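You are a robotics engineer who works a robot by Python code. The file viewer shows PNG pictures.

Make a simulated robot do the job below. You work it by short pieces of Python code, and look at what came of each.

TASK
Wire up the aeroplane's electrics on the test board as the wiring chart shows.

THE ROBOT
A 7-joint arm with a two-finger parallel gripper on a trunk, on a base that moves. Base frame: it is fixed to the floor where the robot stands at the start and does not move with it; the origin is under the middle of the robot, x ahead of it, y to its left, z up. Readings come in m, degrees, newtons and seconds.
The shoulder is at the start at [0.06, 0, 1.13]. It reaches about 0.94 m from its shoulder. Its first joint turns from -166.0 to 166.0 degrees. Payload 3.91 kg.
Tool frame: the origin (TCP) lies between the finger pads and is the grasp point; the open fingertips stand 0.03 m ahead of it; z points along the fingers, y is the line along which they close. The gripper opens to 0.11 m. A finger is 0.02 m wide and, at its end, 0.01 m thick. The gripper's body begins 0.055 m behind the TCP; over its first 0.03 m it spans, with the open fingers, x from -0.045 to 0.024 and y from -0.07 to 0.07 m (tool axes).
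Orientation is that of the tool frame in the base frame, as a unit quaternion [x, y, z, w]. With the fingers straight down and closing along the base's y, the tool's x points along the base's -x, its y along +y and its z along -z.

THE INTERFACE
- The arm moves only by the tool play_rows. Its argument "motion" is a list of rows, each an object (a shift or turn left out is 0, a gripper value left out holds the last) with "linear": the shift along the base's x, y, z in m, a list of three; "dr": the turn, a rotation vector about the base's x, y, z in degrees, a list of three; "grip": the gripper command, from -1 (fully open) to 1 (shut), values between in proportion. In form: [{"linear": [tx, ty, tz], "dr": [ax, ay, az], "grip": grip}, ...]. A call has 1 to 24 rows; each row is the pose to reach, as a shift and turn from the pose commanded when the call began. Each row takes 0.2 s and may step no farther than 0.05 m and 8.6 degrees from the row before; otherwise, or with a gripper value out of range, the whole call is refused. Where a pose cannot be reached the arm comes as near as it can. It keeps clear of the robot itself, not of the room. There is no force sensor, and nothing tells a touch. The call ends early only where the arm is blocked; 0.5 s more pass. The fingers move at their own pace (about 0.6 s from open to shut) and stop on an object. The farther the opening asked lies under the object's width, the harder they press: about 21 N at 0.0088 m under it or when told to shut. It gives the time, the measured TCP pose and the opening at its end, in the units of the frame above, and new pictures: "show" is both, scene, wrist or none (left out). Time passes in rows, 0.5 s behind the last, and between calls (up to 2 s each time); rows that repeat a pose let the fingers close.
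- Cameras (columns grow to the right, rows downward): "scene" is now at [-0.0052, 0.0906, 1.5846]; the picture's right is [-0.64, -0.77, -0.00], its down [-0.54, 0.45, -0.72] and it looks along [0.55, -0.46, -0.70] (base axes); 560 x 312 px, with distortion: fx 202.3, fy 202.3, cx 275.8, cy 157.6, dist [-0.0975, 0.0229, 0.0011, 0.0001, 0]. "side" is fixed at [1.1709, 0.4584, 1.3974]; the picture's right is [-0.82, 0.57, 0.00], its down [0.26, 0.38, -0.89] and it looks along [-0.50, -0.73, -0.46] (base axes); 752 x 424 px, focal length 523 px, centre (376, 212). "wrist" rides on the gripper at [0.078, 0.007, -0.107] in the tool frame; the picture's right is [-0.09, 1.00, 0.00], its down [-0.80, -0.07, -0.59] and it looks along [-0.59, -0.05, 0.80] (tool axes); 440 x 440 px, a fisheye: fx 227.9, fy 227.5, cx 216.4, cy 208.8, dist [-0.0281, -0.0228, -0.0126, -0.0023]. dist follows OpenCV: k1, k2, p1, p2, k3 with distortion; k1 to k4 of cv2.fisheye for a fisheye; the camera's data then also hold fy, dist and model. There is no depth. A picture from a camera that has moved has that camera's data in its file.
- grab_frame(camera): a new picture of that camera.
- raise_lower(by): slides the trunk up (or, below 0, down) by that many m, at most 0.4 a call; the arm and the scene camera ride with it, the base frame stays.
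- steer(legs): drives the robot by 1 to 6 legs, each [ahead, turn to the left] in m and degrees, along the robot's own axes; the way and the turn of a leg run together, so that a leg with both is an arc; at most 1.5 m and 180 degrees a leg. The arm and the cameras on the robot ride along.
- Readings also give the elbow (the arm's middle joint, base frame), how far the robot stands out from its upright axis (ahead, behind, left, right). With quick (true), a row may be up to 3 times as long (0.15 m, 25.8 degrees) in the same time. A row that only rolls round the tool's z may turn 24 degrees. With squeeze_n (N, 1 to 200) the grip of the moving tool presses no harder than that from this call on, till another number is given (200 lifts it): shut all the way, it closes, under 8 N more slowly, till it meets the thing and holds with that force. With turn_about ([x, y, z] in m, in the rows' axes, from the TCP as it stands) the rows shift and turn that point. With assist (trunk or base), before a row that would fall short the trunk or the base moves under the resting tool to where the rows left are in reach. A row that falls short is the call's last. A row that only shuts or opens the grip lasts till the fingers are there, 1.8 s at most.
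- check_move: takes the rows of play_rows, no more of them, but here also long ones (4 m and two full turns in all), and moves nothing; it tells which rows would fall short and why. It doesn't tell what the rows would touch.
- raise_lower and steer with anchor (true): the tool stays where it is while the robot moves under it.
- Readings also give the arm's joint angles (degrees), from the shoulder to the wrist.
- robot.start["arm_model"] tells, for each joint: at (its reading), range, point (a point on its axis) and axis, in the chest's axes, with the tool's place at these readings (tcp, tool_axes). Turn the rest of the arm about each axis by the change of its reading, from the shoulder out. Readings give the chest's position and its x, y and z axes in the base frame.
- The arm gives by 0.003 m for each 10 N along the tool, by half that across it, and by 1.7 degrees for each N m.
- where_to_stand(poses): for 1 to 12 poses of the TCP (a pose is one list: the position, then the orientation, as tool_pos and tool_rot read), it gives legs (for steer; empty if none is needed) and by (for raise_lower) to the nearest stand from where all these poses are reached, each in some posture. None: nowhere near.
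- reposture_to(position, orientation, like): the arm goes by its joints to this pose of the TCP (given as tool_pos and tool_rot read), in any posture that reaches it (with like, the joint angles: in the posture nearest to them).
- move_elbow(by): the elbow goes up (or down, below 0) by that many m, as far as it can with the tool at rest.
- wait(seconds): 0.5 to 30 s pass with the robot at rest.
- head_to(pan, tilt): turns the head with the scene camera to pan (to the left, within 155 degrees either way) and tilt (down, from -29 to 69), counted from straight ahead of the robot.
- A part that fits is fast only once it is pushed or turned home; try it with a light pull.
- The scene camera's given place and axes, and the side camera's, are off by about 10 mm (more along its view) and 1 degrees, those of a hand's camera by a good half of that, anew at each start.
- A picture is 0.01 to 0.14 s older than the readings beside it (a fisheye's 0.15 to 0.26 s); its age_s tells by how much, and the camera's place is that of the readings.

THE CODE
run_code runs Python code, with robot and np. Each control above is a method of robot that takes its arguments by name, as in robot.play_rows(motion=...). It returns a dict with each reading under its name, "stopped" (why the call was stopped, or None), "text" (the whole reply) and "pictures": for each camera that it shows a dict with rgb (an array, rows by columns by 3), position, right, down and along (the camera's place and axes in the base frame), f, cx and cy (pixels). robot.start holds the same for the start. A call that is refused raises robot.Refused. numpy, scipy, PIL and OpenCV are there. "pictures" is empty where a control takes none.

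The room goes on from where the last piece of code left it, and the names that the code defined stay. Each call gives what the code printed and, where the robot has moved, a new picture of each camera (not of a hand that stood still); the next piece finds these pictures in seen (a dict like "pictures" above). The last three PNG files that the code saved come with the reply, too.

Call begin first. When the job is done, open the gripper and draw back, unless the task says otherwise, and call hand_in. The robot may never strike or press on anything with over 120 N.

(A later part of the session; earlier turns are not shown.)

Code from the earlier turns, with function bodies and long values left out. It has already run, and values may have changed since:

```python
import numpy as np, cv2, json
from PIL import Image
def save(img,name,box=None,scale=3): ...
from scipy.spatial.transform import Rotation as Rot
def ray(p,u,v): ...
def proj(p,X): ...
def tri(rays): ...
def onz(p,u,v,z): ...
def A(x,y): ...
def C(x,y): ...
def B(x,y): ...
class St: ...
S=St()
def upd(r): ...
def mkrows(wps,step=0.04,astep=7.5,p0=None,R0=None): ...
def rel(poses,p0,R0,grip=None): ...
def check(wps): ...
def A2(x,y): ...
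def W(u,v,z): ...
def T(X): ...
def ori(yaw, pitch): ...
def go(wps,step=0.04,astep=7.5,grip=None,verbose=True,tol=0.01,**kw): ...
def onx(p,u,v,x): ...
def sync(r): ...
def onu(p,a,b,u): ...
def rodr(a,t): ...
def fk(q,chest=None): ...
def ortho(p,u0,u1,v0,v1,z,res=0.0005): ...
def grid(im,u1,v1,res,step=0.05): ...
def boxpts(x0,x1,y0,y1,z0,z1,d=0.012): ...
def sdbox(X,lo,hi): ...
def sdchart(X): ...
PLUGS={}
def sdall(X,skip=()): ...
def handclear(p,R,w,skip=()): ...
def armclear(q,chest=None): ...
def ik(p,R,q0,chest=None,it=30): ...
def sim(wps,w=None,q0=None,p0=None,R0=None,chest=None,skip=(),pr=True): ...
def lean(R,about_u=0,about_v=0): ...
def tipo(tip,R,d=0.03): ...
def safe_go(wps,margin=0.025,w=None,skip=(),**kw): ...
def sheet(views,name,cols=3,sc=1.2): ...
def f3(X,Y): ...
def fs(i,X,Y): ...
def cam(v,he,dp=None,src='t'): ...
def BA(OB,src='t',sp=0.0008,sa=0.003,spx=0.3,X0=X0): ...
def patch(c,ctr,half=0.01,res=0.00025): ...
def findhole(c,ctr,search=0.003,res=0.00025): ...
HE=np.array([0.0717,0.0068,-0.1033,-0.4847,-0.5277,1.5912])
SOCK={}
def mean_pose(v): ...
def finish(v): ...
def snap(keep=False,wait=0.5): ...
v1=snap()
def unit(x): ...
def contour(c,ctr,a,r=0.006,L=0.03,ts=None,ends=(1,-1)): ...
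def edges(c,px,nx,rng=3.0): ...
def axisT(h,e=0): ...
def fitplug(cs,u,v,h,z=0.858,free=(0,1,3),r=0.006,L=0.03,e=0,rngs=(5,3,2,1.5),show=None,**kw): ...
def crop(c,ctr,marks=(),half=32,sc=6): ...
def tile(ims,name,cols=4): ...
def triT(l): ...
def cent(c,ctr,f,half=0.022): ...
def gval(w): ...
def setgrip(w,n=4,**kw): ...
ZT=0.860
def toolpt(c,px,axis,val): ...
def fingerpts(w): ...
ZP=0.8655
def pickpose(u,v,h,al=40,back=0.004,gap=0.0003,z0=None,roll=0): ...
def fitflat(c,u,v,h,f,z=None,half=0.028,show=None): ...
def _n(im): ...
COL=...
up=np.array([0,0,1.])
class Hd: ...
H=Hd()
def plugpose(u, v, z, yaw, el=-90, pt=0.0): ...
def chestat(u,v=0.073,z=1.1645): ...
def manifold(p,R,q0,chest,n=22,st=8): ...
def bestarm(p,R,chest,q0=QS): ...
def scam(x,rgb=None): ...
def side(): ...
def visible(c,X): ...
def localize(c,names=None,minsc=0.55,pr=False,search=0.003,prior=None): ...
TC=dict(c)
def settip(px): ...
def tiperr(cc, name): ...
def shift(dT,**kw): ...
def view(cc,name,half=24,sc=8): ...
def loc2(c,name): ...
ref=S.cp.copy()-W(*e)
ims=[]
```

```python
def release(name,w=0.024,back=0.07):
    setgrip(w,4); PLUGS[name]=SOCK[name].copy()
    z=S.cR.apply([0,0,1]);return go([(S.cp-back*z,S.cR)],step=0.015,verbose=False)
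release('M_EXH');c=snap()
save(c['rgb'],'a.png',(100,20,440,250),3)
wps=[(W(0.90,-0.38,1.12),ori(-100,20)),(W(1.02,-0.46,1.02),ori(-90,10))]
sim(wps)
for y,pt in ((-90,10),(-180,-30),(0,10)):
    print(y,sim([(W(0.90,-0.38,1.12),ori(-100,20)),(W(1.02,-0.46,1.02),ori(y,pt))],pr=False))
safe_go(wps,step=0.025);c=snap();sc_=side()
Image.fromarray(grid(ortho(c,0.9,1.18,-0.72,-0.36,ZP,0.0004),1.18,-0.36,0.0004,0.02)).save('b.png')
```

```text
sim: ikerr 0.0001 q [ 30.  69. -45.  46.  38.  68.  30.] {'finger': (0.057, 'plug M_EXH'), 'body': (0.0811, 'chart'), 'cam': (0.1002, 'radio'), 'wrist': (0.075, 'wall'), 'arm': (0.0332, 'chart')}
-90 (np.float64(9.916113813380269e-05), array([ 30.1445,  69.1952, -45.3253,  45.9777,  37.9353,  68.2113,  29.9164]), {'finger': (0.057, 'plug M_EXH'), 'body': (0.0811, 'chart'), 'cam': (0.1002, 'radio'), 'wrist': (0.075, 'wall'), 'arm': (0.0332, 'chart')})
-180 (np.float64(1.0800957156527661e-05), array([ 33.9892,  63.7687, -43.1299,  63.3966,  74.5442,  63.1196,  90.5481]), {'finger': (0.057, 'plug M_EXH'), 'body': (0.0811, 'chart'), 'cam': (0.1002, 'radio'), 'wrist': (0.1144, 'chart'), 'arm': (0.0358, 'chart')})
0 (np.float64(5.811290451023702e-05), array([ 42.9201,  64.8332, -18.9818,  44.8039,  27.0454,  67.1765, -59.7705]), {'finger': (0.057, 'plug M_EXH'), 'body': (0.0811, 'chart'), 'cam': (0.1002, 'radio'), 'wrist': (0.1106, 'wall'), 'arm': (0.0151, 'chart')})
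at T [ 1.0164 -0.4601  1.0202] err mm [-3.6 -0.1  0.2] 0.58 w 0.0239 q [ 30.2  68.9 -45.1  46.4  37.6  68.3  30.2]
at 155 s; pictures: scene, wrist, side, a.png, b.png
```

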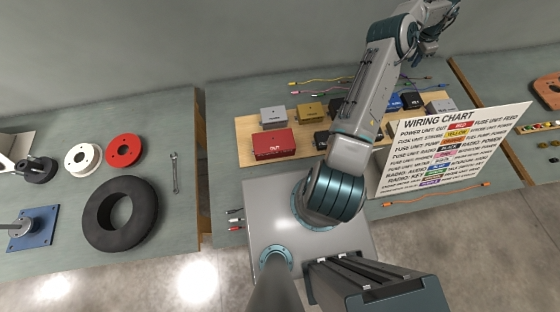

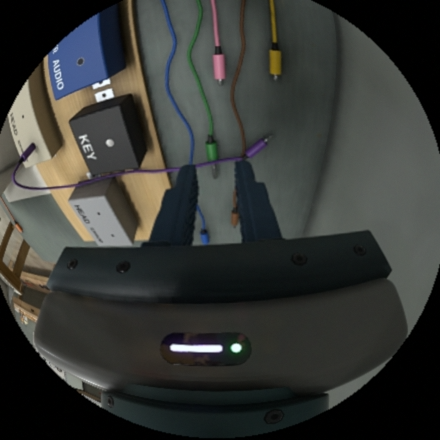

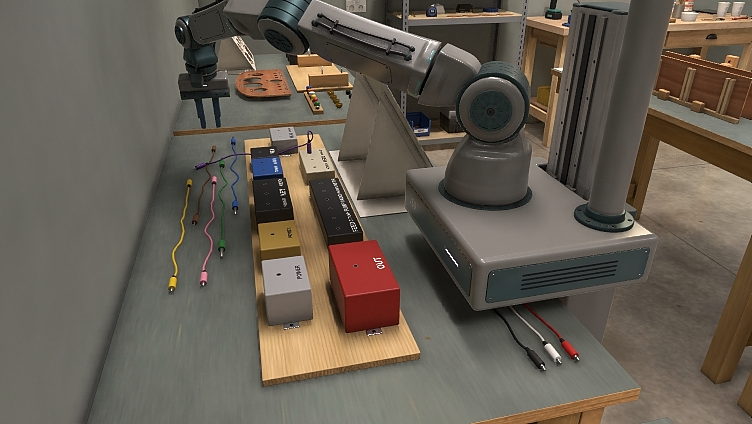

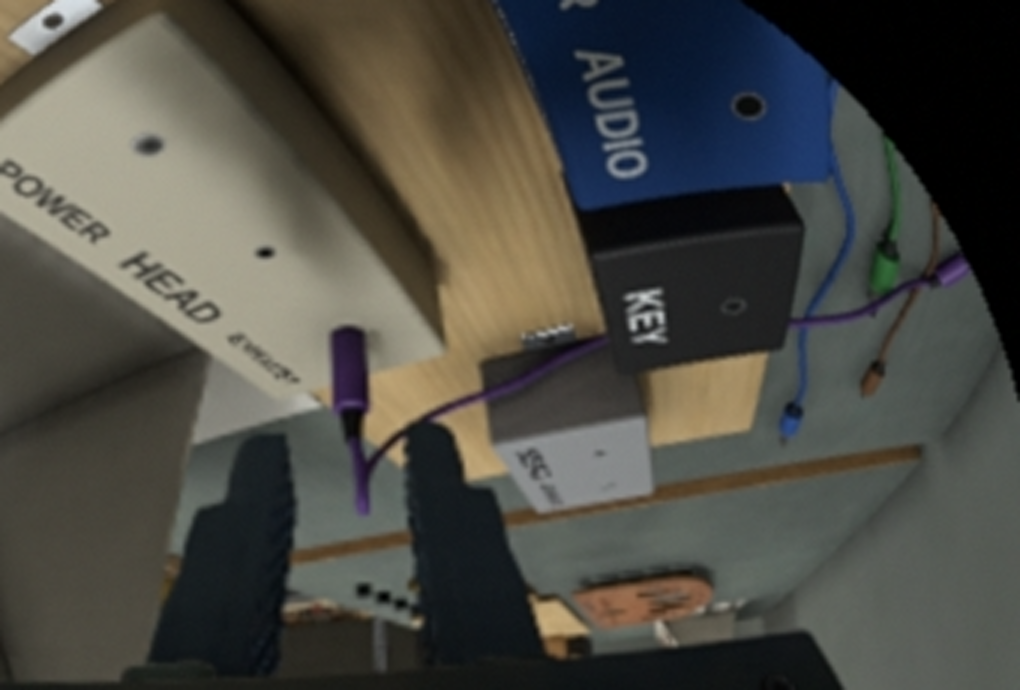

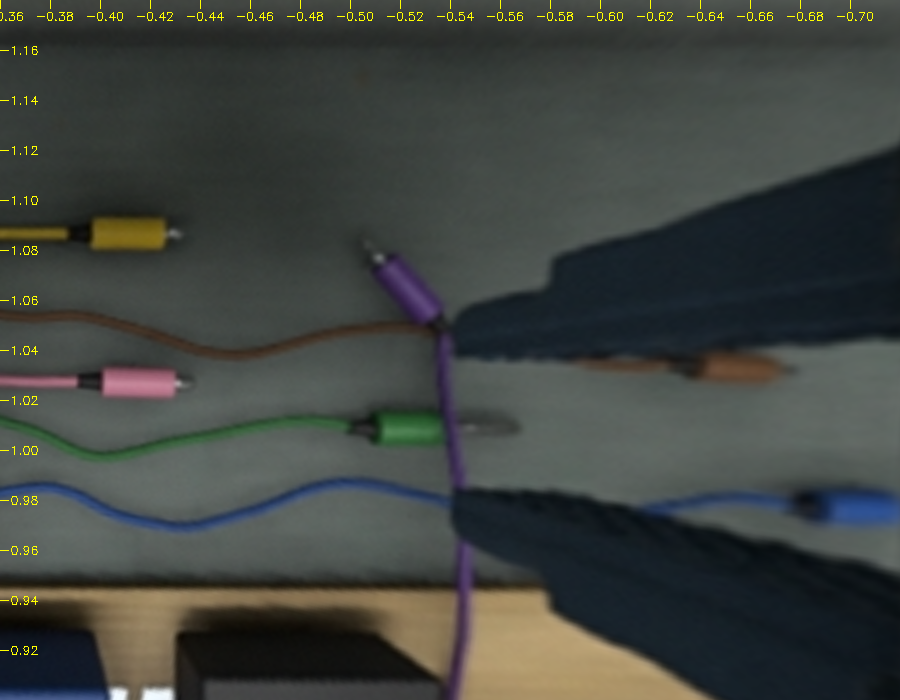

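```python
sh=[];x,sc=fitflat(c,1.064,-0.522,39,COL['purple'],show=sh);print(x,sc)
im=grid(ortho(v1,0.40,0.56,-0.1,0.3,ZT,0.001),0.56,0.3,0.001,0.02);Image.fromarray(im).save('a.png')
for bu in (0.47,0.51):
  ch=chestat(bu)
  for h,al,roll in [(0,40,0),(-10,40,0),(-20,40,0),(0,50,10),(-10,50,10),(10,45,15),(0,40,10),(39,70,25),(39,50,25),(-45,40,0)]:
    p_,R_=pickpose(x[0],x[1],h,al,roll=roll);hc=handclear(p_,R_,0.03);hc.pop('finger');cl,q=bestarm(p_,R_,ch,S.q)
    print(bu,h,al,roll,min(hc.values()),cl,None if q is None else np.round(q),np.round(T(p_-0.205*R_.apply([0,0,1])),2))
```

```text
[ 1.0643 -0.5228 42.    ] 0.62
0.47 0 40 0 (0.0087, 'talk') -0.0351 [ 39.  99. -79.  41. 139.  75.  85.] [ 0.89 -0.52  1.02]
0.47 -10 40 0 (0.0104, 'talk') -0.0006 [ 31. 100. -82.  54. 145.  72.  89.] [ 0.89 -0.49  1.02]
0.47 -20 40 0 (0.009, 'talk') 0.0261 [ 26.  99. -80.  62. 145.  66.  94.] [ 0.9  -0.46  1.02]
0.47 0 50 10 (0.0341, 'talk') None None [ 0.92 -0.56  1.04]
0.47 -10 50 10 (0.0325, 'talk') -0.0502 [ 43.  96. -77.  31. 124.  71. 108.] [ 0.91 -0.53  1.04]
0.47 10 45 15 (0.0254, 'table') None None [ 0.91 -0.6   1.03]
0.47 0 40 10 (0.0124, 'talk') -0.0896 [ 52.  99. -73.  17. 129.  71. 100.] [ 0.89 -0.55  1.02]
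0.47 39 70 25 (-0.0077, 'wall') None None [ 1.07 -0.64  1.06]
0.47 39 50 25 (0.0241, 'table') None None [ 1.   -0.68  1.03]
0.47 -45 40 0 (0.0199, 'talk') 0.0372 [ 24.  81. -49.  71. 131.  30.  89.] [ 0.94 -0.4   1.02]
0.51 0 40 0 (0.0087, 'talk') 0.0018 [ 37. 102. -87.  52. 148.  83.  83.] [ 0.89 -0.52  1.02]
0.51 -10 40 0 (0.0104, 'talk') 0.0259 [ 30. 102. -85.  62. 149.  78.  86.] [ 0.89 -0.49  1.02]
0.51 -20 40 0 (0.009, 'talk') 0.0466 [ 25. 101. -83.  69. 149.  72.  91.] [ 0.9  -0.46  1.02]
0.51 0 50 10 (0.0341, 'talk') -0.0375 [ 48. 101. -93.  27. 139.  82. 102.] [ 0.92 -0.56  1.04]
0.51 -10 50 10 (0.0325, 'talk') -0.0042 [ 39.  99. -85.  45. 135.  80. 102.] [ 0.91 -0.53  1.04]
0.51 10 45 15 (0.0254, 'table') None None [ 0.91 -0.6   1.03]
0.51 0 40 10 (0.0124, 'talk') -0.0252 [ 44. 103. -91.  38. 149.  85.  95.] [ 0.89 -0.55  1.02]
0.51 39 70 25 (-0.0077, 'wall') None None [ 1.07 -0.64  1.06]
0.51 39 50 25 (0.0241, 'table') None None [ 1.   -0.68  1.03]
0.51 -45 40 0 (0.0199, 'talk') 0.0372 [ 32.  72. -33.  78. 137.  28.  66.] [ 0.94 -0.4   1.02]
at 155 s; pictures: a.png
```

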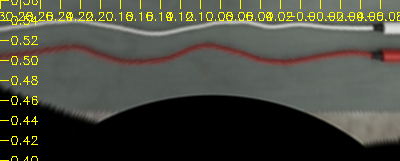

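```python
piv=np.array([1.0465,-0.5389])
def pushpose(r,ang,z,h=-50):
    q=piv+r*axisT(ang)[:2]+0.0095*axisT(h+90)[:2]
    return pickpose(q[0],q[1],h,40,back=0,gap=z-ZT)
setgrip(0.0,5)
wps=[(W(0.98,-0.42,1.06),ori(-130,-10)),(W(1.0,-0.44,1.03),ori(170,-35)),pushpose(0.033,68,0.90)]
sim(wps);sim(wps+[pushpose(0.033,68,0.865),pushpose(0.033,5,0.865),pushpose(0.033,-35,0.865)])
wps2=[(W(0.98,-0.42,1.06),ori(-30,10)),(W(0.98,-0.42,1.06),ori(50,-10)),(W(1.0,-0.44,1.03),ori(110,-35)),pushpose(0.033,68,0.90)]
sim(wps2);sim(wps2+[pushpose(0.033,68,0.865),pushpose(0.033,5,0.865),pushpose(0.033,-35,0.865)])
print(check(wps));print(check(wps2))
```

```text
sim: ikerr 0.0 q [ 26.  70. -36.  75. 131.  18.  80.] {'finger': (0.04, 'table'), 'body': (0.051, 'talk'), 'cam': (0.1009, 'wall'), 'wrist': (0.0634, 'intercom'), 'arm': (0.0327, 'chart')}
sim: ikerr 0.0002 q [ 38.  76. -22.  58. 111.   9.  89.] {'finger': (0.005, 'table'), 'body': (0.0313, 'talk'), 'cam': (0.0804, 'wall'), 'wrist': (0.0357, 'intercom'), 'arm': (-0.0036, 'chart')}
sim: ikerr 0.0 q [  38.   65.  -14.   75.  -20.  -10. -146.] {'finger': (0.04, 'table'), 'body': (0.051, 'talk'), 'cam': (0.1009, 'wall'), 'wrist': (0.0634, 'intercom'), 'arm': (0.0267, 'chart')}
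sim: ikerr 0.0001 q [  46.   75.   -5.   58.  -26.   -2. -148.] {'finger': (0.005, 'table'), 'body': (0.0313, 'talk'), 'cam': (0.0804, 'wall'), 'wrist': (0.0357, 'intercom'), 'arm': (-0.0234, 'chart')}
every row is in reach
every row is in reach
at 157 s; pictures: scene, wrist, side
```

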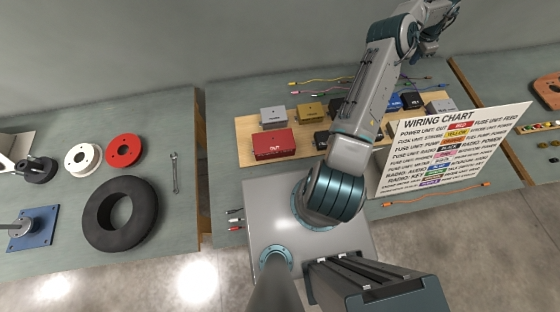

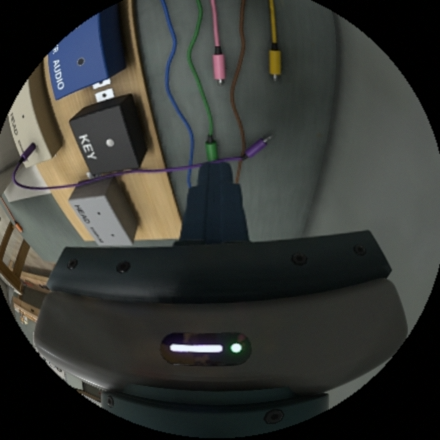

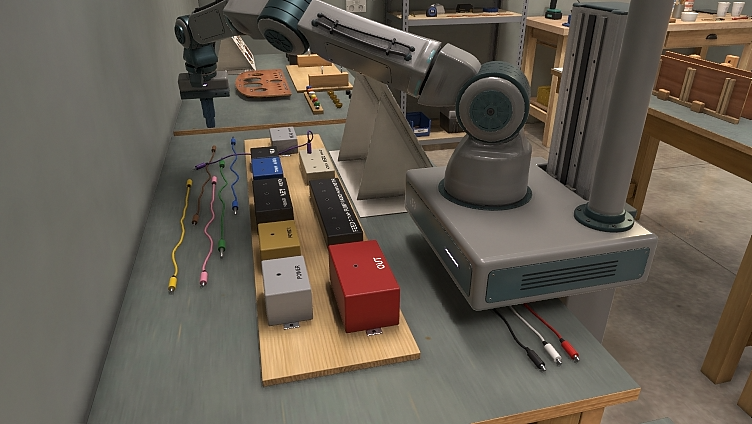

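```python
for px in [(540+448/3,725/3),(540+320/3,1150/3)]:
    o,d=ray(sc_,*px);print('column front',o+d*(0-o[1])/d[1])
def elbowplan(wps,w=None,skip=(),do=True,need=0.045):
    ch=(np.array(S.r['chest position']),np.array(S.r['chest axes']).T)
    e0,q0,w0=sim(wps,w=w,skip=skip,pr=False)
    if w0['arm'][0]>=need and e0<0.002: print('elbow ok',w0['arm']);return True
    m=manifold(S.cp,S.cR,S.q,ch,n=9,st=9);_,_,p0,_=fk(S.q);out=[]
    def swivel(pts):
        ax=unit(pts[5]-pts[1]);upv=unit(up-(up@ax)*ax);lf=np.cross(upv,ax);ev=pts[3]-pts[1];return np.degrees(np.arctan2(ev@lf,ev@upv))
    s0=swivel(p0)
    for q in m:
        pts=fk(q)[2];sw=swivel(pts)
        if sw*s0<0 or abs(sw)>100: continue
        e,qe,wst=sim(wps,w=w,q0=q.copy(),skip=skip,pr=False);out.append((min(wst['arm'][0],armclear(q)[0],need+0.01)-e*20-1e-4*abs(sw-s0),sw,pts[3][2]-p0[3][2],q,wst['arm'],qe))
    b=max(out,key=lambda o:o[0]);print('swivel now',round(s0),'clear',w0['arm'],'-> best',round(b[1]),'dz',round(b[2],3),b[4],np.round(b[5]))
    if do and abs(b[2])>0.004:
        r=upd(robot.move_elbow(by=float(b[2])));print('elbow moved: swivel',round(swivel(fk(S.q)[2])),'q',S.q,'err',np.round(T(S.p-S.cp)*1000,1),r['stopped'])
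    return b
full=wps+[pushpose(0.033,68,0.865),pushpose(0.033,5,0.865),pushpose(0.033,-35,0.865)]
b=elbowplan(full,do=False)
```

```text
column front [-0.0969 -0.      0.7433]
column front [-0.112   0.      0.2641]
swivel now 41 clear (-0.0036, 'chart') -> best 78 dz -0.06 (0.0353, 'chart') [ 24.  88. -59.  58. 120.  28. 116.]
at 157 s; pictures: none, as the robot has not moved
```

```python
safe_go([(W(0.94,-0.40,1.08),ori(-120,0))],step=0.025)
r=robot.steer(legs=[[0.04,0]]); sync(r); print(r['stopped'],T(np.array(r['chest position'])),T(np.array(r['chest axes'][0])))
wps=[(W(1.0,-0.44,1.03),ori(170,-35)),pushpose(0.033,68,0.90)]
full=wps+[pushpose(0.033,68,0.865),pushpose(0.033,5,0.865),pushpose(0.033,-35,0.865)]
b=elbowplan(full)
sim(full)
if safe_go(wps,step=0.025):
    c=snap();sh=[];print(T(c['mp']-c['cp']),fitflat(c,1.064,-0.522,39,COL['purple'],show=sh));tile(sh,'a.png')
    sim(full[2:])
```

```text
at T [ 0.9376 -0.3989  1.0813] err mm [-2.4  1.1  1.3] 0.23 w 0.0002 q [ 23.   54.3 -50.6  71.8  41.4  71.9  46.8]
None [0.5082 0.0739 1.165 ] [1.     0.0037 0.0003]
swivel now 40 clear (0.0273, 'chart') -> best 57 dz -0.04 (0.0442, 'intercom') [ 28.  80. -47.  67. 127.  26.  94.]
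elbow moved: swivel 56 q [ 17.6  62.  -66.7  71.6  55.5  79.2  40.2] err [ 1.2  1.6 -1.7] None
sim: ikerr 0.0001 q [ 28.  80. -46.  67. 127.  25.  93.] {'finger': (0.005, 'table'), 'body': (0.0313, 'talk'), 'cam': (0.0804, 'wall'), 'wrist': (0.0357, 'intercom'), 'arm': (0.0442, 'intercom')}
at T [ 1.0563 -0.4905  0.9244] err mm [ 0.8 -1.  -2.5] 0.22 w 0.0002 q [ 19.8  73.9 -49.4  82.7 134.5  30.   86.1]
[ 0.0008 -0.0005 -0.0026] (array([ 1.0633, -0.525 , 39.    ]), 0.43)
sim: ikerr 0.0001 q [ 28.  80. -45.  67. 127.  25.  92.] {'finger': (0.005, 'table'), 'body': (0.0313, 'talk'), 'cam': (0.0804, 'wall'), 'wrist': (0.0357, 'intercom'), 'arm': (0.0442, 'intercom')}
at 165 s; pictures: scene, wrist, side, a.png
```

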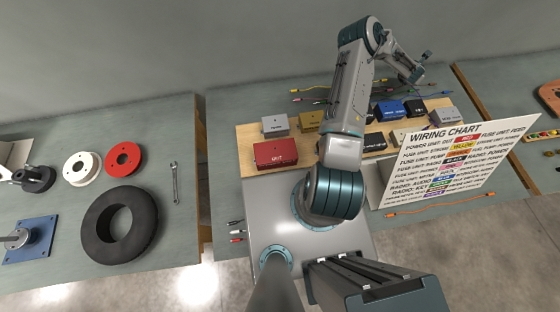

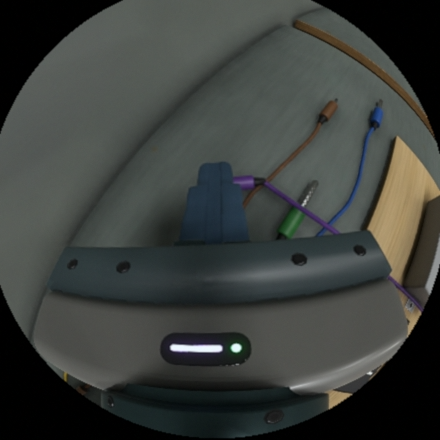

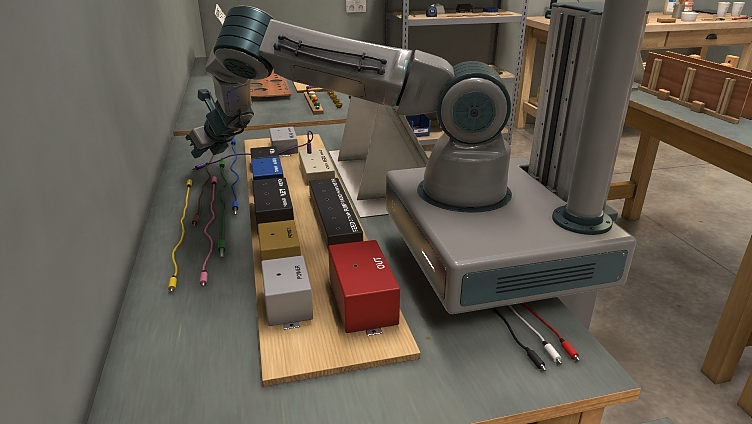

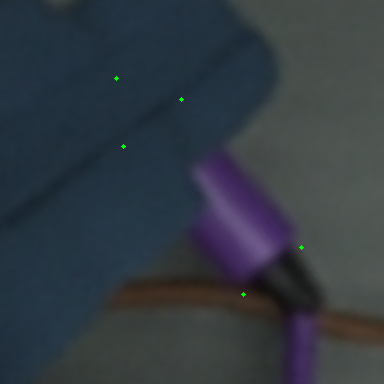

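```python
def rebias(c,g=0.6):
    p_=c.get('lp',c['mp']);S.cp=S.cp+g*(p_-c['cp']);S.cR=Rot.from_rotvec(0.6*g*(c['mR']*c['cR'].inv()).as_rotvec())*S.cR
rebias(c,0.7)
go([pushpose(0.033,68,0.872)],step=0.012,verbose=False);c=snap();print(T(c['mp']-c['cp']));rebias(c,0.5)
go([pushpose(0.033,68,0.865)],step=0.01,verbose=False);ims=[]
for angs in ([55,40,25,10],[-5,-20,-35]):
    go([pushpose(0.033,a,0.865) for a in angs],step=0.004);c=snap();ims.append(crop(c,np.array([225,160]),half=64,sc=4))
tile(ims,'a.png')
```

```text
[-0.0002  0.0002 -0.0003]
at T [ 1.0769 -0.5117  0.8942] err mm [1.3 2.7 2.3] 0.29 w 0.0002 q [ 24.   78.7 -47.   72.5 131.6  26.2  89.8]
at T [ 1.0705 -0.5378  0.8946] err mm [0.4 1.3 2.7] 0.2 w 0.0002 q [ 28.2  79.3 -45.3  67.5 126.5  25.2  92.6]
at 173 s; pictures: scene, wrist, side, a.png
```

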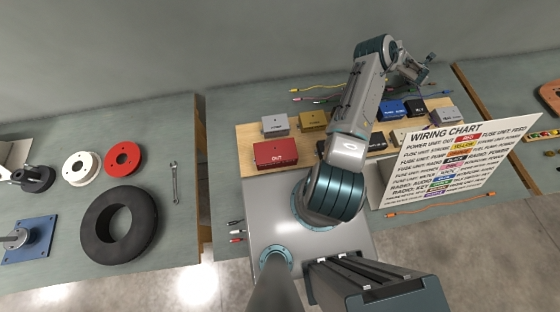

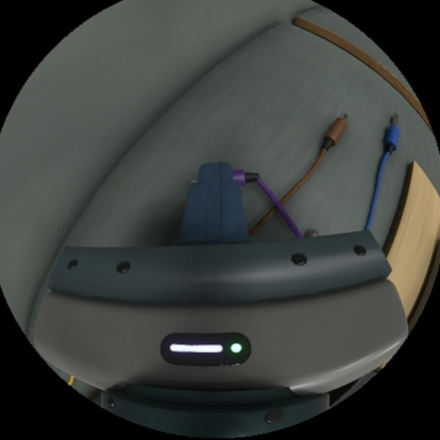

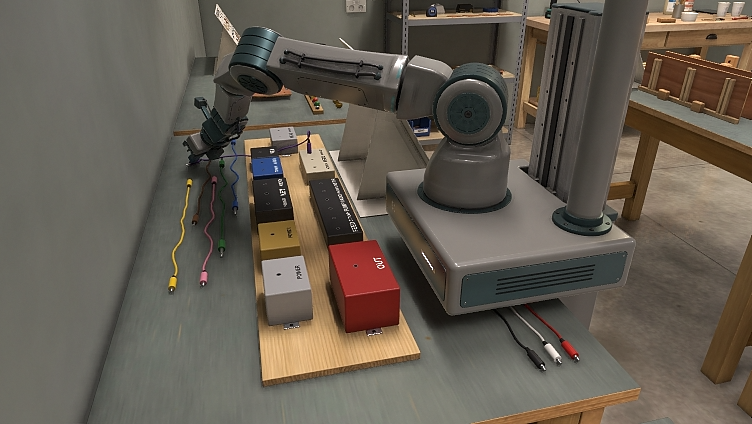

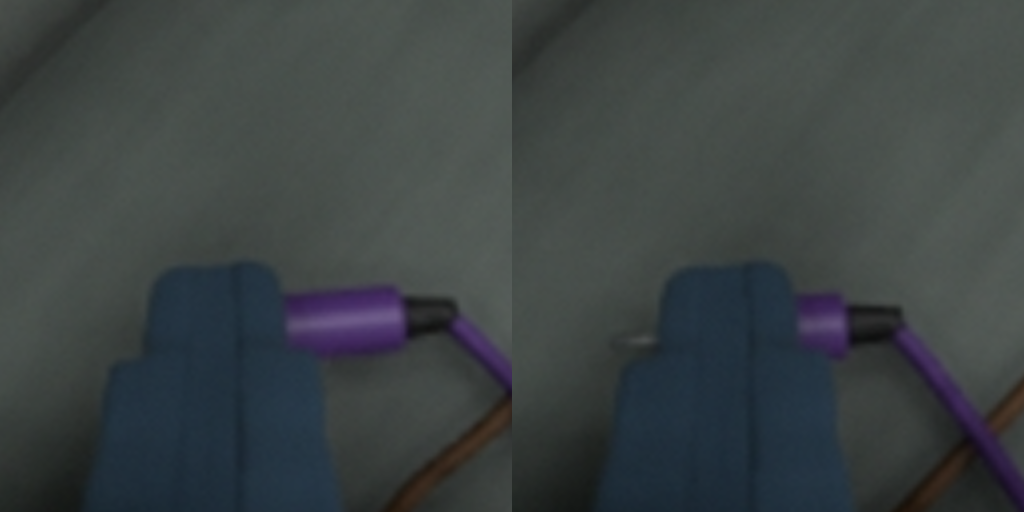

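```python
z=S.cR.apply([0,0,1]);go([(S.cp-0.02*z+0.01*up,S.cR),(S.cp-0.05*z+0.035*up,S.cR)],step=0.012);setgrip(0.05);c=snap()
Image.fromarray(grid(ortho(c,0.94,1.16,-0.70,-0.44,0.863,0.0003),1.16,-0.44,0.0003,0.02)).save('b.png')
```

```text
at T [ 1.0453 -0.5083  0.9607] err mm [-0.3  1.4  1.6] 0.28 w 0.0002 q [ 22.7  69.4 -48.5  82.1 126.7  29.6  89. ]
at 177 s; pictures: scene, wrist, side, b.png
```

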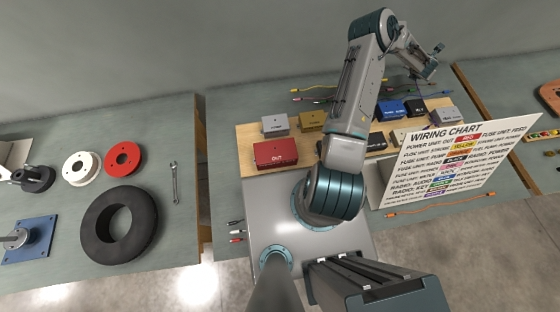

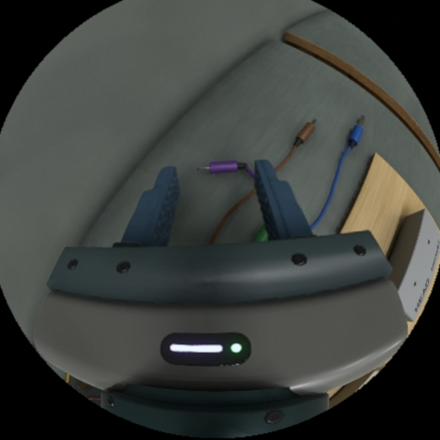

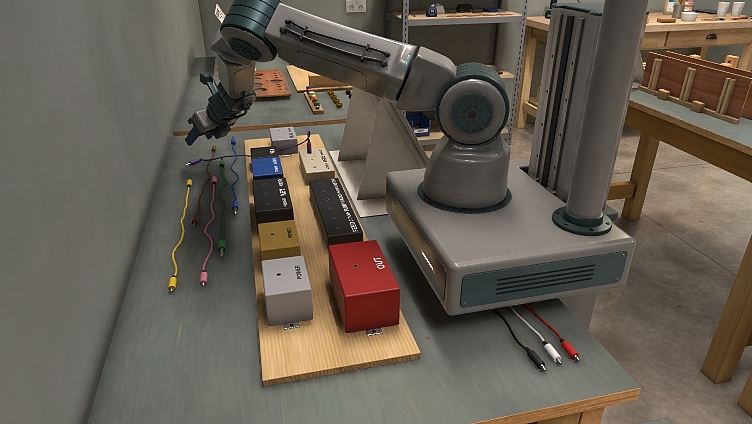

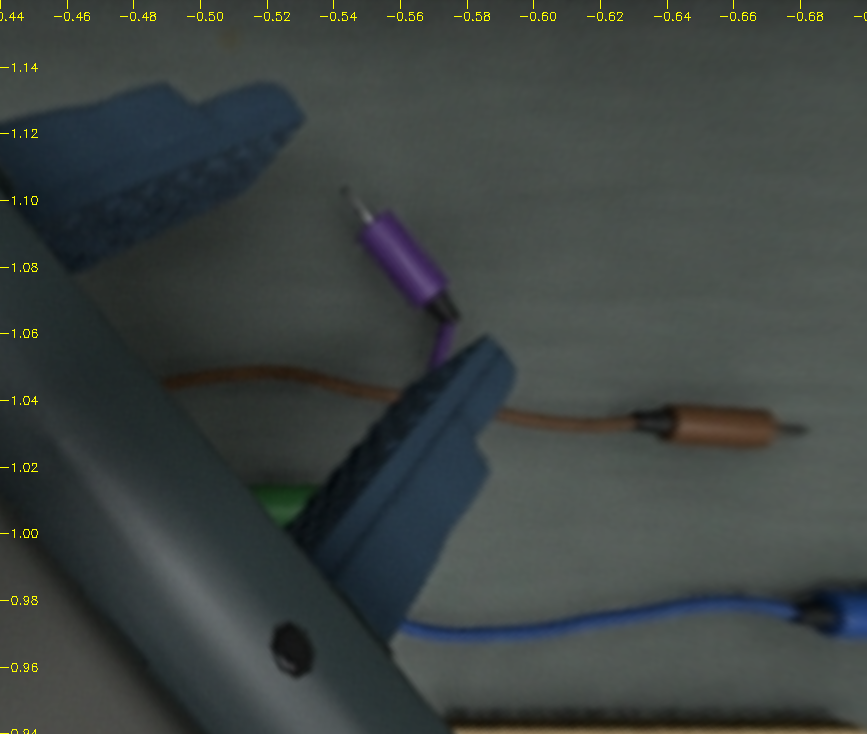

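```python
rebias(c,0.5);setgrip(0.011)
G=(1.0525,-0.5726,-35)
def gp(z): return pickpose(*G,40,back=0.0,gap=z-ZT)
wps=[gp(0.89),gp(0.861)]
b=elbowplan(wps);sim(wps)
if safe_go([gp(0.885)],margin=0.01,step=0.015):
    c=snap();print(T(c['mp']-c['cp']));rebias(c,0.5)
    go([gp(0.874)],step=0.01);c=snap();print(T(c['mp']-c['cp']));rebias(c,0.4)
    foot=[gp(0.861)[0]+S.cR.apply([-0.01,y,0.03]) for y in(-0.0155,-0.0055,0,0.0055,0.0155)]
    tile([crop(c,np.array([216,175]),[proj(c,foot)],half=48,sc=6)],'a.png');sim([gp(0.861)])
```

```text
swivel now 45 clear (0.0147, 'chart') -> best 84 dz -0.128 (0.038, 'chart') [ 28.  99. -80.  63. 144.  57. 102.]
elbow moved: swivel 82 q [ 12.3  89.3 -80.   82.4 132.5  49.6 115.3] err [0.1 1.3 2. ] None
sim: ikerr 0.0 q [ 28.  97. -78.  64. 141.  56. 101.] {'finger': (0.001, 'table'), 'body': (0.0191, 'talk'), 'cam': (0.111, 'talk'), 'wrist': (0.0186, 'talk'), 'arm': (0.0375, 'chart')}
at T [ 1.0386 -0.5621  0.9127] err mm [-0.3  1.   0.8] 0.42 w 0.0106 q [ 27.   93.7 -78.5  65.9 138.4  57.8 102.1]
[0.0004 0.0005 0.0004]
at T [ 1.0396 -0.5632  0.9016] err mm [ 0.6 -0.1  0.7] 0.31 w 0.0106 q [ 27.3  94.4 -77.6  65.1 138.9  56.8 101.5]
[ 0.0007 -0.0002  0.0009]
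sim: ikerr 0.0 q [ 28.  95. -77.  65. 140.  56. 100.] {'finger': (0.001, 'table'), 'body': (0.0191, 'talk'), 'cam': (0.111, 'talk'), 'wrist': (0.0186, 'talk'), 'arm': (0.0379, 'chart')}
at 183 s; pictures: scene, wrist, side, a.png
```

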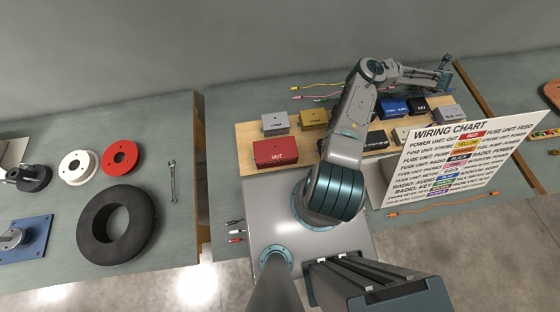

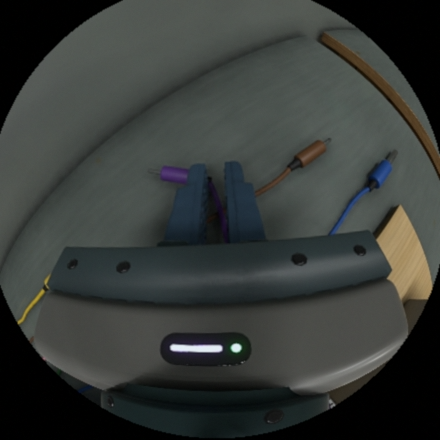

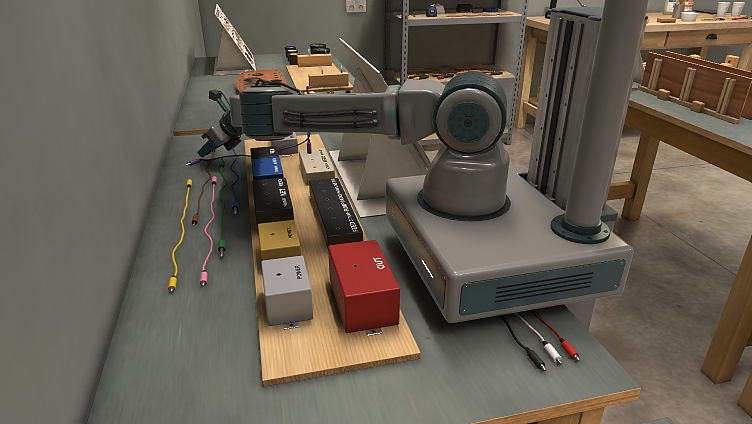

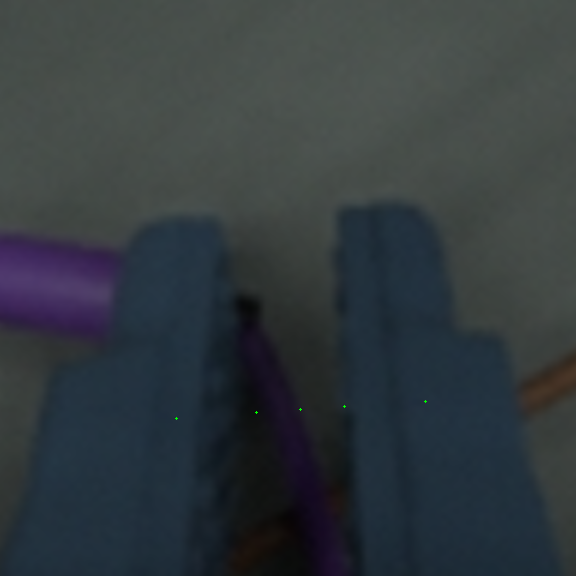

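```python
go([gp(0.8612)],step=0.006);print(setgrip(0.0,7,squeeze_n=10));c0=snap()
go([gp(0.895)],step=0.01);c=snap()
tile([crop(k,np.array([226,165]),half=72,sc=4) for k in (c0,c)],'a.png');sc_=side();save(sc_['rgb'],'b.png',(160,110,340,210),5)
```

```text
at T [ 1.0407 -0.5649  0.8896] err mm [ 1.7 -1.8  1.5] 0.25 w 0.0106 q [ 27.6  96.8 -78.4  64.  141.8  56.4 101.3]
0.0032
at T [ 1.0403 -0.563   0.9215] err mm [ 1.4  0.1 -0.4] 0.25 w 0.0032 q [ 26.7  93.4 -78.4  66.4 138.6  58.  101.9]
at 188 s; pictures: scene, wrist, side, a.png, b.png
```

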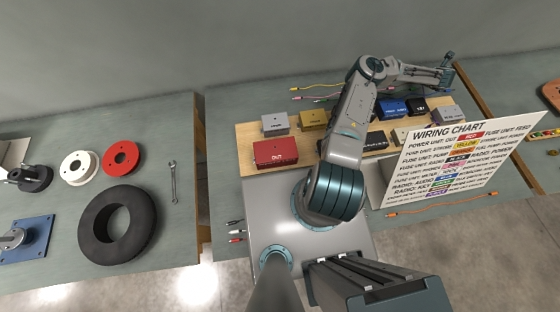

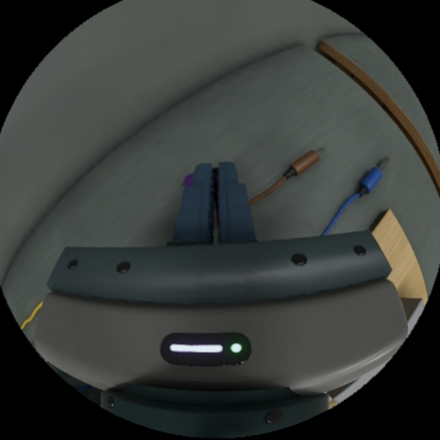

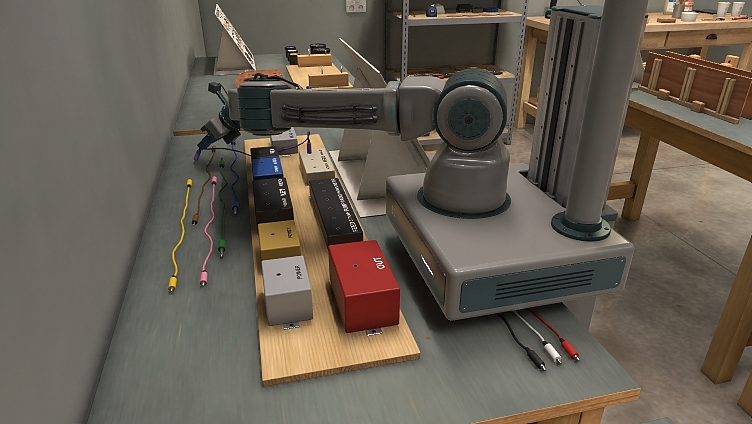

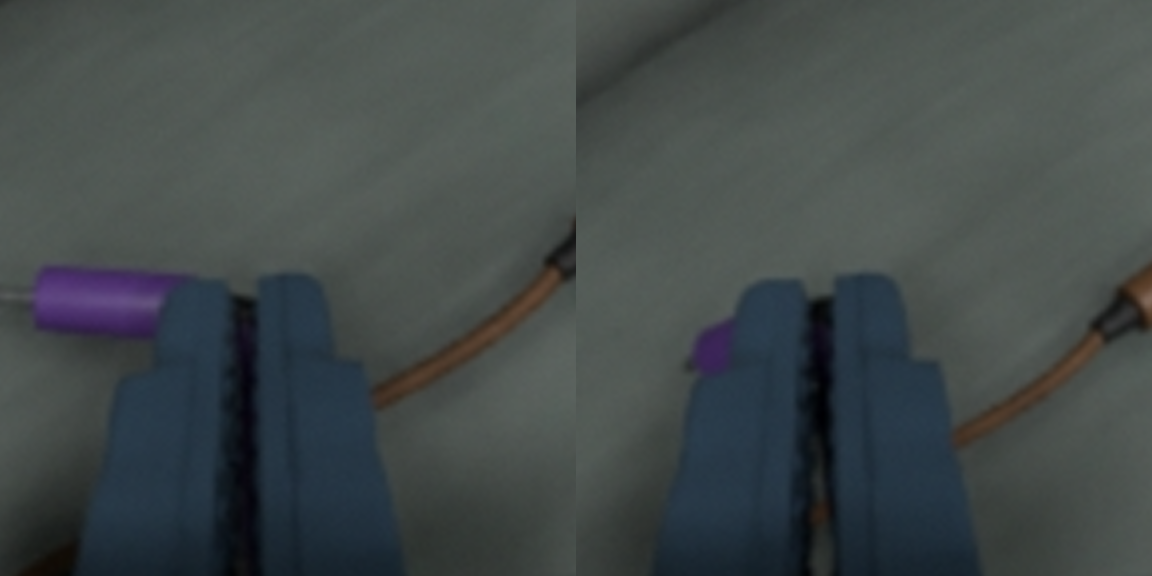

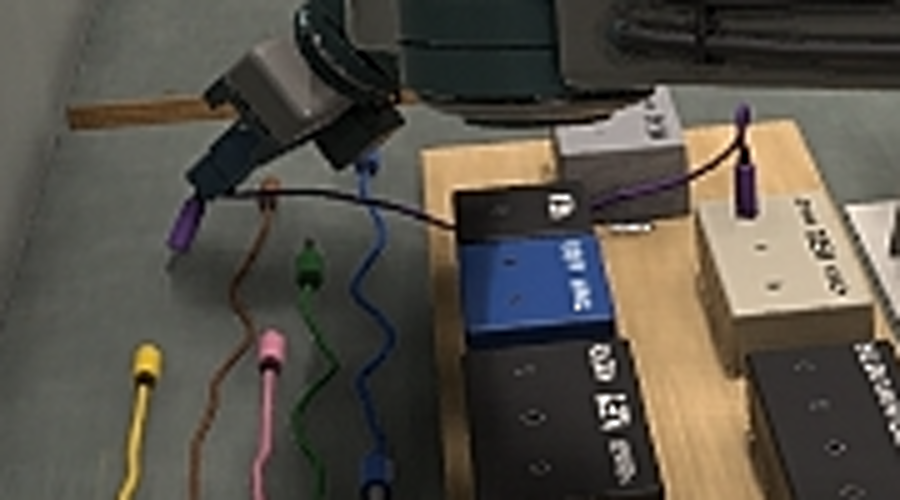

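```python
def cp_(u,v,h,z): return pickpose(u,v,h,40,back=0.0,gap=z-ZT)
wps=[cp_(1.055,-0.572,-38,0.925),cp_(1.085,-0.545,-62,0.925),cp_(1.086,-0.54,-65,0.91),cp_(1.077,-0.51,-65,0.893),cp_(1.066,-0.48,-65,0.872),cp_(1.062,-0.465,-65,0.864)]
sim(wps)
if safe_go(wps,margin=0.003,step=0.008,astep=4):
    c0=snap();setgrip(0.026,4,squeeze_n=200);go([(S.cp+0.03*up,S.cR)],step=0.01);c=snap()
    Image.fromarray(grid(ortho(c,1.0,1.16,-0.58,-0.42,ZP,0.0003),1.16,-0.42,0.0003,0.02)).save('b.png')
```

```text
sim: ikerr 0.0002 q [  1.  95. -76.  87. 130.  33. 134.] {'finger': (0.004, 'table'), 'body': (0.0318, 'table'), 'cam': (0.0736, 'wall'), 'wrist': (0.0479, 'intercom'), 'arm': (0.046, 'chart')}
at T [ 1.0558 -0.4477  0.8932] err mm [0.8 2.3 2.3] 0.12 w 0.0032 q [  0.9  91.8 -76.2  88.3 126.2  33.8 133.9]
at T [ 1.0557 -0.4484  0.9212] err mm [0.7 1.6 0.3] 0.16 w 0.0264 q [  0.6  89.6 -77.5  89.3 123.2  34.9 135. ]
at 197 s; pictures: scene, wrist, side, b.png
```

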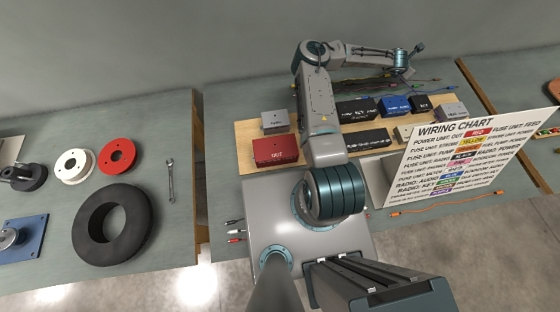

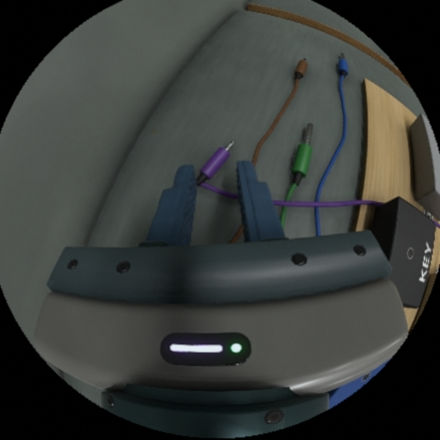

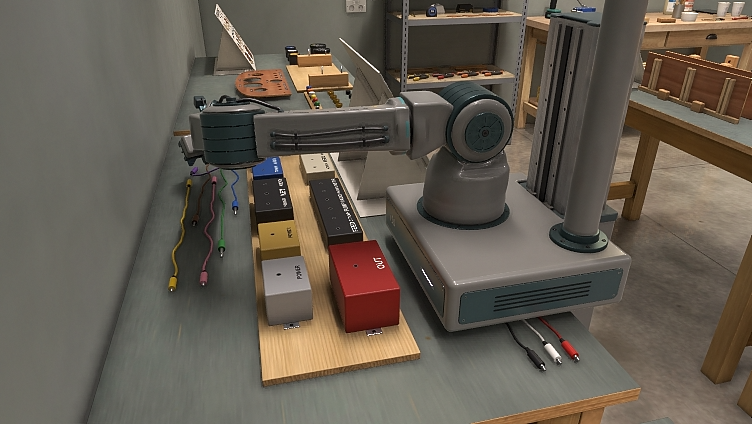

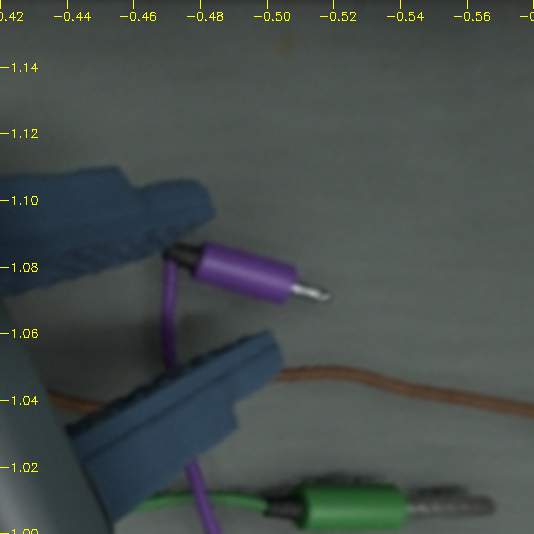

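```python
PIN=dict(purple=0.014,brown=0.014,green=0.030,blue=0.030,red=0.008,white=0.008,black=0.008,orange=0.008,yellow=0.008,pink=0.008)
def pick(col,x,h=None,al=40,w=0.026,back=0.004,z0=None,margin=0.004,refit=True,roll=0):
    z0=ZT if z0 is None else z0;zp=z0+ZP-ZT;sh=[];x=np.array(x,float)
    hh=x[2] if h is None else h
    if abs(S.w-w)>0.002: setgrip(w)
    pp,pR=pickpose(x[0],x[1],hh,al,back,z0=z0,roll=roll)
    if not safe_go([(pp+0.022*up,pR)],margin=margin,step=0.02,verbose=False): return False
    c=snap();rebias(c,0.6)
    if refit:
        x2,sc=fitflat(c,*x,COL[col],z=zp,show=sh);print('fit',x2,sc)
        if sc<0.45 or np.linalg.norm(x2[:2]-x[:2])>0.007: tile(sh,'a.png');print('fit doubtful');return False
        x=x2;hh=x[2] if h is None else h
    pp,pR=pickpose(x[0],x[1],hh,al,back,z0=z0,roll=roll)
    go([(pp+0.006*up,pR)],step=0.01,verbose=False);c=snap();rebias(c,0.5)
    go([(pp,pR)],step=0.01,verbose=False);c0=snap();print('at pick: off',np.round(T(c0['mp']-pp)*1000,1))
    setgrip(0.015,3,squeeze_n=200);print('width',setgrip(0.0,5));c1=snap()
    H.al=al;H.col=col;H.a=np.array([np.sin(np.radians(al)),0,np.cos(np.radians(al))])
    pm=(c0['mp']+c1['mp'])/2;pm[2]=(pm[2]*2+pp[2])/3;c1['mp']=pm;c1=cam(c1,HE,None,'m')
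    x3,sc=fitflat(c1,x[0],x[1],hh,COL[col],z=zp) if col not in('black',) else (x,0)
    H.c=c1['mR'].inv().apply(W(x3[0],x3[1],zp)-pm);print('in hand',H.c,'heading off',x3[2]-hh,sc);H.c[1]=0.0004
    H.tip=H.c+(0.014+PIN[col])*H.a;H.ref=c1
    go([(S.cp+0.03*up,S.cR)],step=0.012,verbose=False);c2=snap();H.ref2=c2
    mk=[proj(TC,[H.c-0.014*H.a,H.c+0.014*H.a]),proj(TC,H.tip)]
    tile([crop(k,np.array([215,166]),mk,half=40,sc=6) for k in (c0,c1,c2)],'a.png');print('tip px',mk[1]);return True
rebias(c,0.5)
sh=[];x,sc=fitflat(c,1.079,-0.493,-104,COL['purple']);print(x,sc)
pp,pR=pickpose(x[0],x[1],-86);b=elbowplan([(pp+0.022*up,pR),(pp,pR)],need=0.025);sim([(pp+0.022*up,pR),(pp,pR)])
pick('purple',x,h=-86,w=0.028)
```

```text
[   1.0782   -0.493  -105.5   ] 0.7
swivel now 80 clear (0.0568, 'wall') -> best 39 dz 0.137 (0.0371, 'wall') [ 18.  73. -38.  70. 152. -17.  89.]
elbow moved: swivel 40 q [ 13.7  66.  -44.7  89.3 143.1  11.7  84.2] err [0.4 0.6 1. ] None
sim: ikerr 0.0 q [ 19.  73. -36.  70. 149. -17.  92.] {'finger': (0.0003, 'table'), 'body': (0.0281, 'table'), 'cam': (0.0717, 'wall'), 'wrist': (0.0291, 'wall'), 'arm': (0.0371, 'wall')}
fit [   1.078    -0.4932 -105.5   ] 0.73
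at pick: off [ 0.2 -0.1 -0.9]
width 0.0106
in hand [-0.0011  0.0002  0.0315] heading off -1.5 0.66
tip px [[213.9817 140.5801]]
at 208 s; pictures: scene, wrist, side, a.png
```

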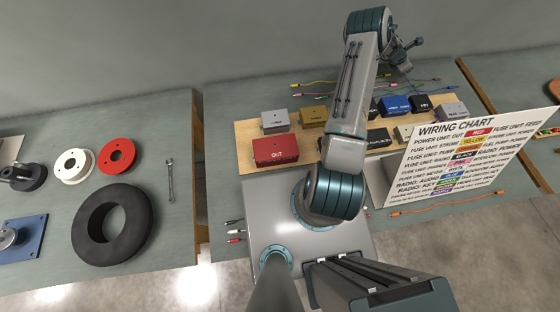

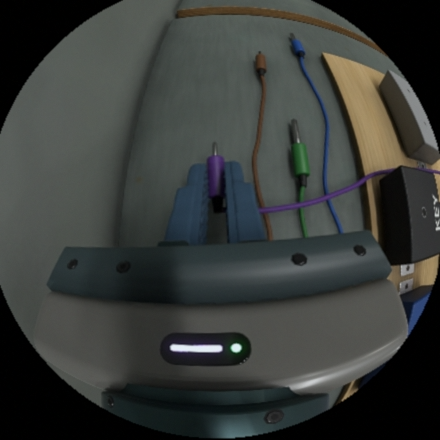

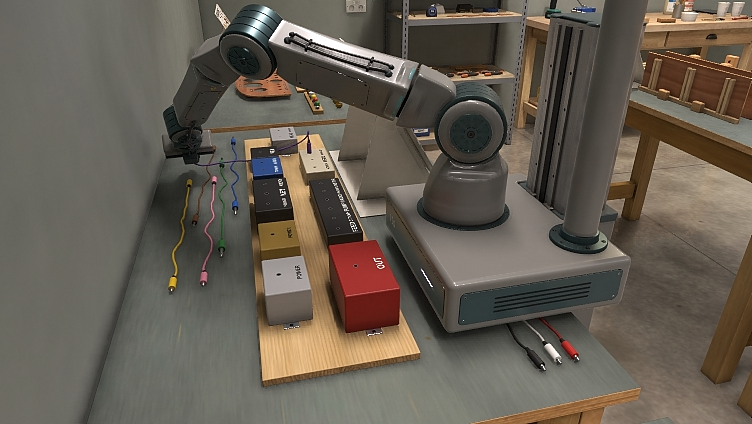

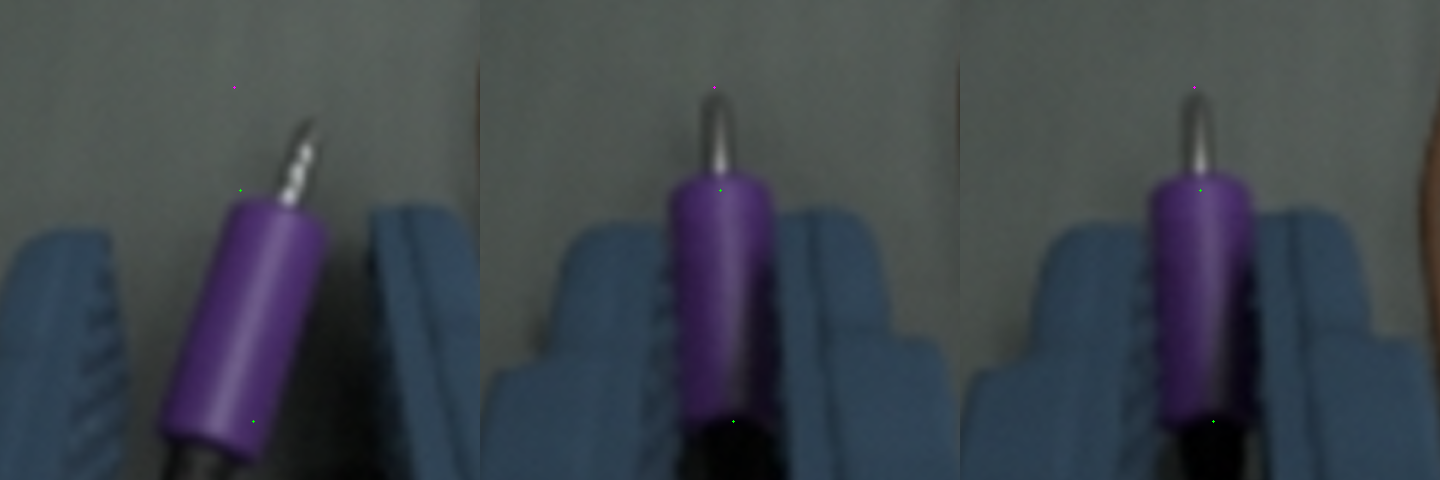

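```python
settip((214.4,141.3))
def hp(u,v,z,yaw,pitch):
    R=ori(yaw,pitch); return W(u,v,z)-R.apply(H.c),R
def rollpath(R0,R1,sgn,p0,p1,n=6):
    # swing the tool's z the short way while rolling about it in the given sense; p0,p1: plug centre
    z0=R0.apply([0,0,1]);z1=R1.apply([0,0,1]);ax=np.cross(z0,z1);an=np.arctan2(np.linalg.norm(ax),z0@z1);sw=ax/(np.linalg.norm(ax)+1e-12)*an
    tw=((Rot.from_rotvec(sw)*R0).inv()*R1).as_rotvec()[2]
    if sgn and tw*sgn<0: tw+=2*np.pi*sgn
    out=[]
    for t in np.arange(1,n+1)/n:
        R=Rot.from_rotvec(sw*t)*R0*Rot.from_rotvec([0,0,tw*t]);out.append((W(*(np.array(p0)*(1-t)+np.array(p1)*t))-R.apply(H.c),R))
    return out
sk=SOCK['B_EXH']
a0=hp(1.0,-0.47,1.04,100,-40)
rp=rollpath(a0[1],ori(-105,40),-1,(1.0,-0.47,1.04),(0.92,-0.52,1.12))
print([np.round(T(R.apply([-1,0,0])),2) for _,R in rp])
wps=[a0]+rp+[plugpose(0.82,-0.62,1.12,-105),plugpose(0.81,-0.62,1.02,-105),plugpose(sk[0],sk[1],sk[2]+0.03,-100,pt=0.028)]
for i in (1,4,7,8,10): sim(wps[:i])
```

```text
tip [0.0165 0.0007 0.0525] along 0.02736013910289385
[array([-0.57,  0.61, -0.55]), array([-0.88,  0.36, -0.32]), array([-1.  ,  0.04, -0.  ]), array([-0.9 , -0.28,  0.32]), array([-0.62, -0.56,  0.55]), array([-0.2 , -0.74,  0.64])]
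sim: ikerr 0.0 q [ 37.  39. -11.  89. 139. -25.  70.] {'finger': (0.051, 'table'), 'body': (0.0431, 'wall'), 'cam': (0.083, 'wall'), 'wrist': (0.0427, 'wall'), 'arm': (0.0507, 'wall')}
sim: ikerr 0.0002 q [ 52.  37.   8.  84. 128. -42.  -9.] {'finger': (0.051, 'table'), 'body': (0.0431, 'wall'), 'cam': (0.083, 'wall'), 'wrist': (0.0427, 'wall'), 'arm': (0.0507, 'wall')}
sim: ikerr 0.0002 q [ 61.  38.  20.  77. 122. -56. -92.] {'finger': (0.051, 'table'), 'body': (0.0431, 'wall'), 'cam': (0.083, 'wall'), 'wrist': (0.0427, 'wall'), 'arm': (0.0507, 'wall')}
sim: ikerr 0.0002 q [  74.   43.   20.   70.  125.  -50. -107.] {'finger': (0.051, 'table'), 'body': (0.0431, 'wall'), 'cam': (0.083, 'wall'), 'wrist': (0.0427, 'wall'), 'arm': (0.0507, 'wall')}
sim: ikerr 0.0002 q [ 69.  51.  13.  78. 113. -36. -92.] {'finger': (0.051, 'table'), 'body': (0.0431, 'wall'), 'cam': (0.083, 'wall'), 'wrist': (0.0427, 'wall'), 'arm': (0.0184, 'chart')}
at 208 s; pictures: none, as the robot has not moved
```

```python
safe_go([a0],step=0.02,margin=0.02)
b=elbowplan(wps[1:],need=0.05)
if safe_go(wps[1:8],step=0.02,astep=6,margin=0.025):
    c=snap();sc_=side();sim(wps[8:])
    save(sc_['rgb'],'b.png',(200,30,380,200),5)
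```

```text
at T [ 0.9963 -0.4501  1.0655] err mm [-0.8  0.7  0.6] 0.2 w 0.0106 q [ 37.4  38.8 -10.3  89.3 138.4 -24.9  70.6]
swivel now 7 clear (0.0184, 'chart') -> best 15 dz -0.006 (0.0197, 'chart') [ 63.  50.   5.  78. 121. -32. -95.]
elbow moved: swivel 10 q [ 33.5  39.5 -16.1  89.4 145.6 -23.   65.6] err [-0.5  0.8  0.2] None
at T [ 0.8254 -0.5996  1.1427] err mm [ 0.3 -0.1 -0.8] 0.14 w 0.0106 q [  73.4   42.6   19.8   70.2  125.   -50.1 -106.8]
sim: ikerr 0.0 q [ 68.  51.  13.  78. 113. -36. -92.] {'finger': (0.0518, 'probe'), 'body': (0.0767, 'chart'), 'cam': (0.0919, 'plug M_EXH'), 'wrist': (0.1029, 'chart'), 'arm': (0.0194, 'chart')}
at 220 s; pictures: scene, wrist, side, b.png
```

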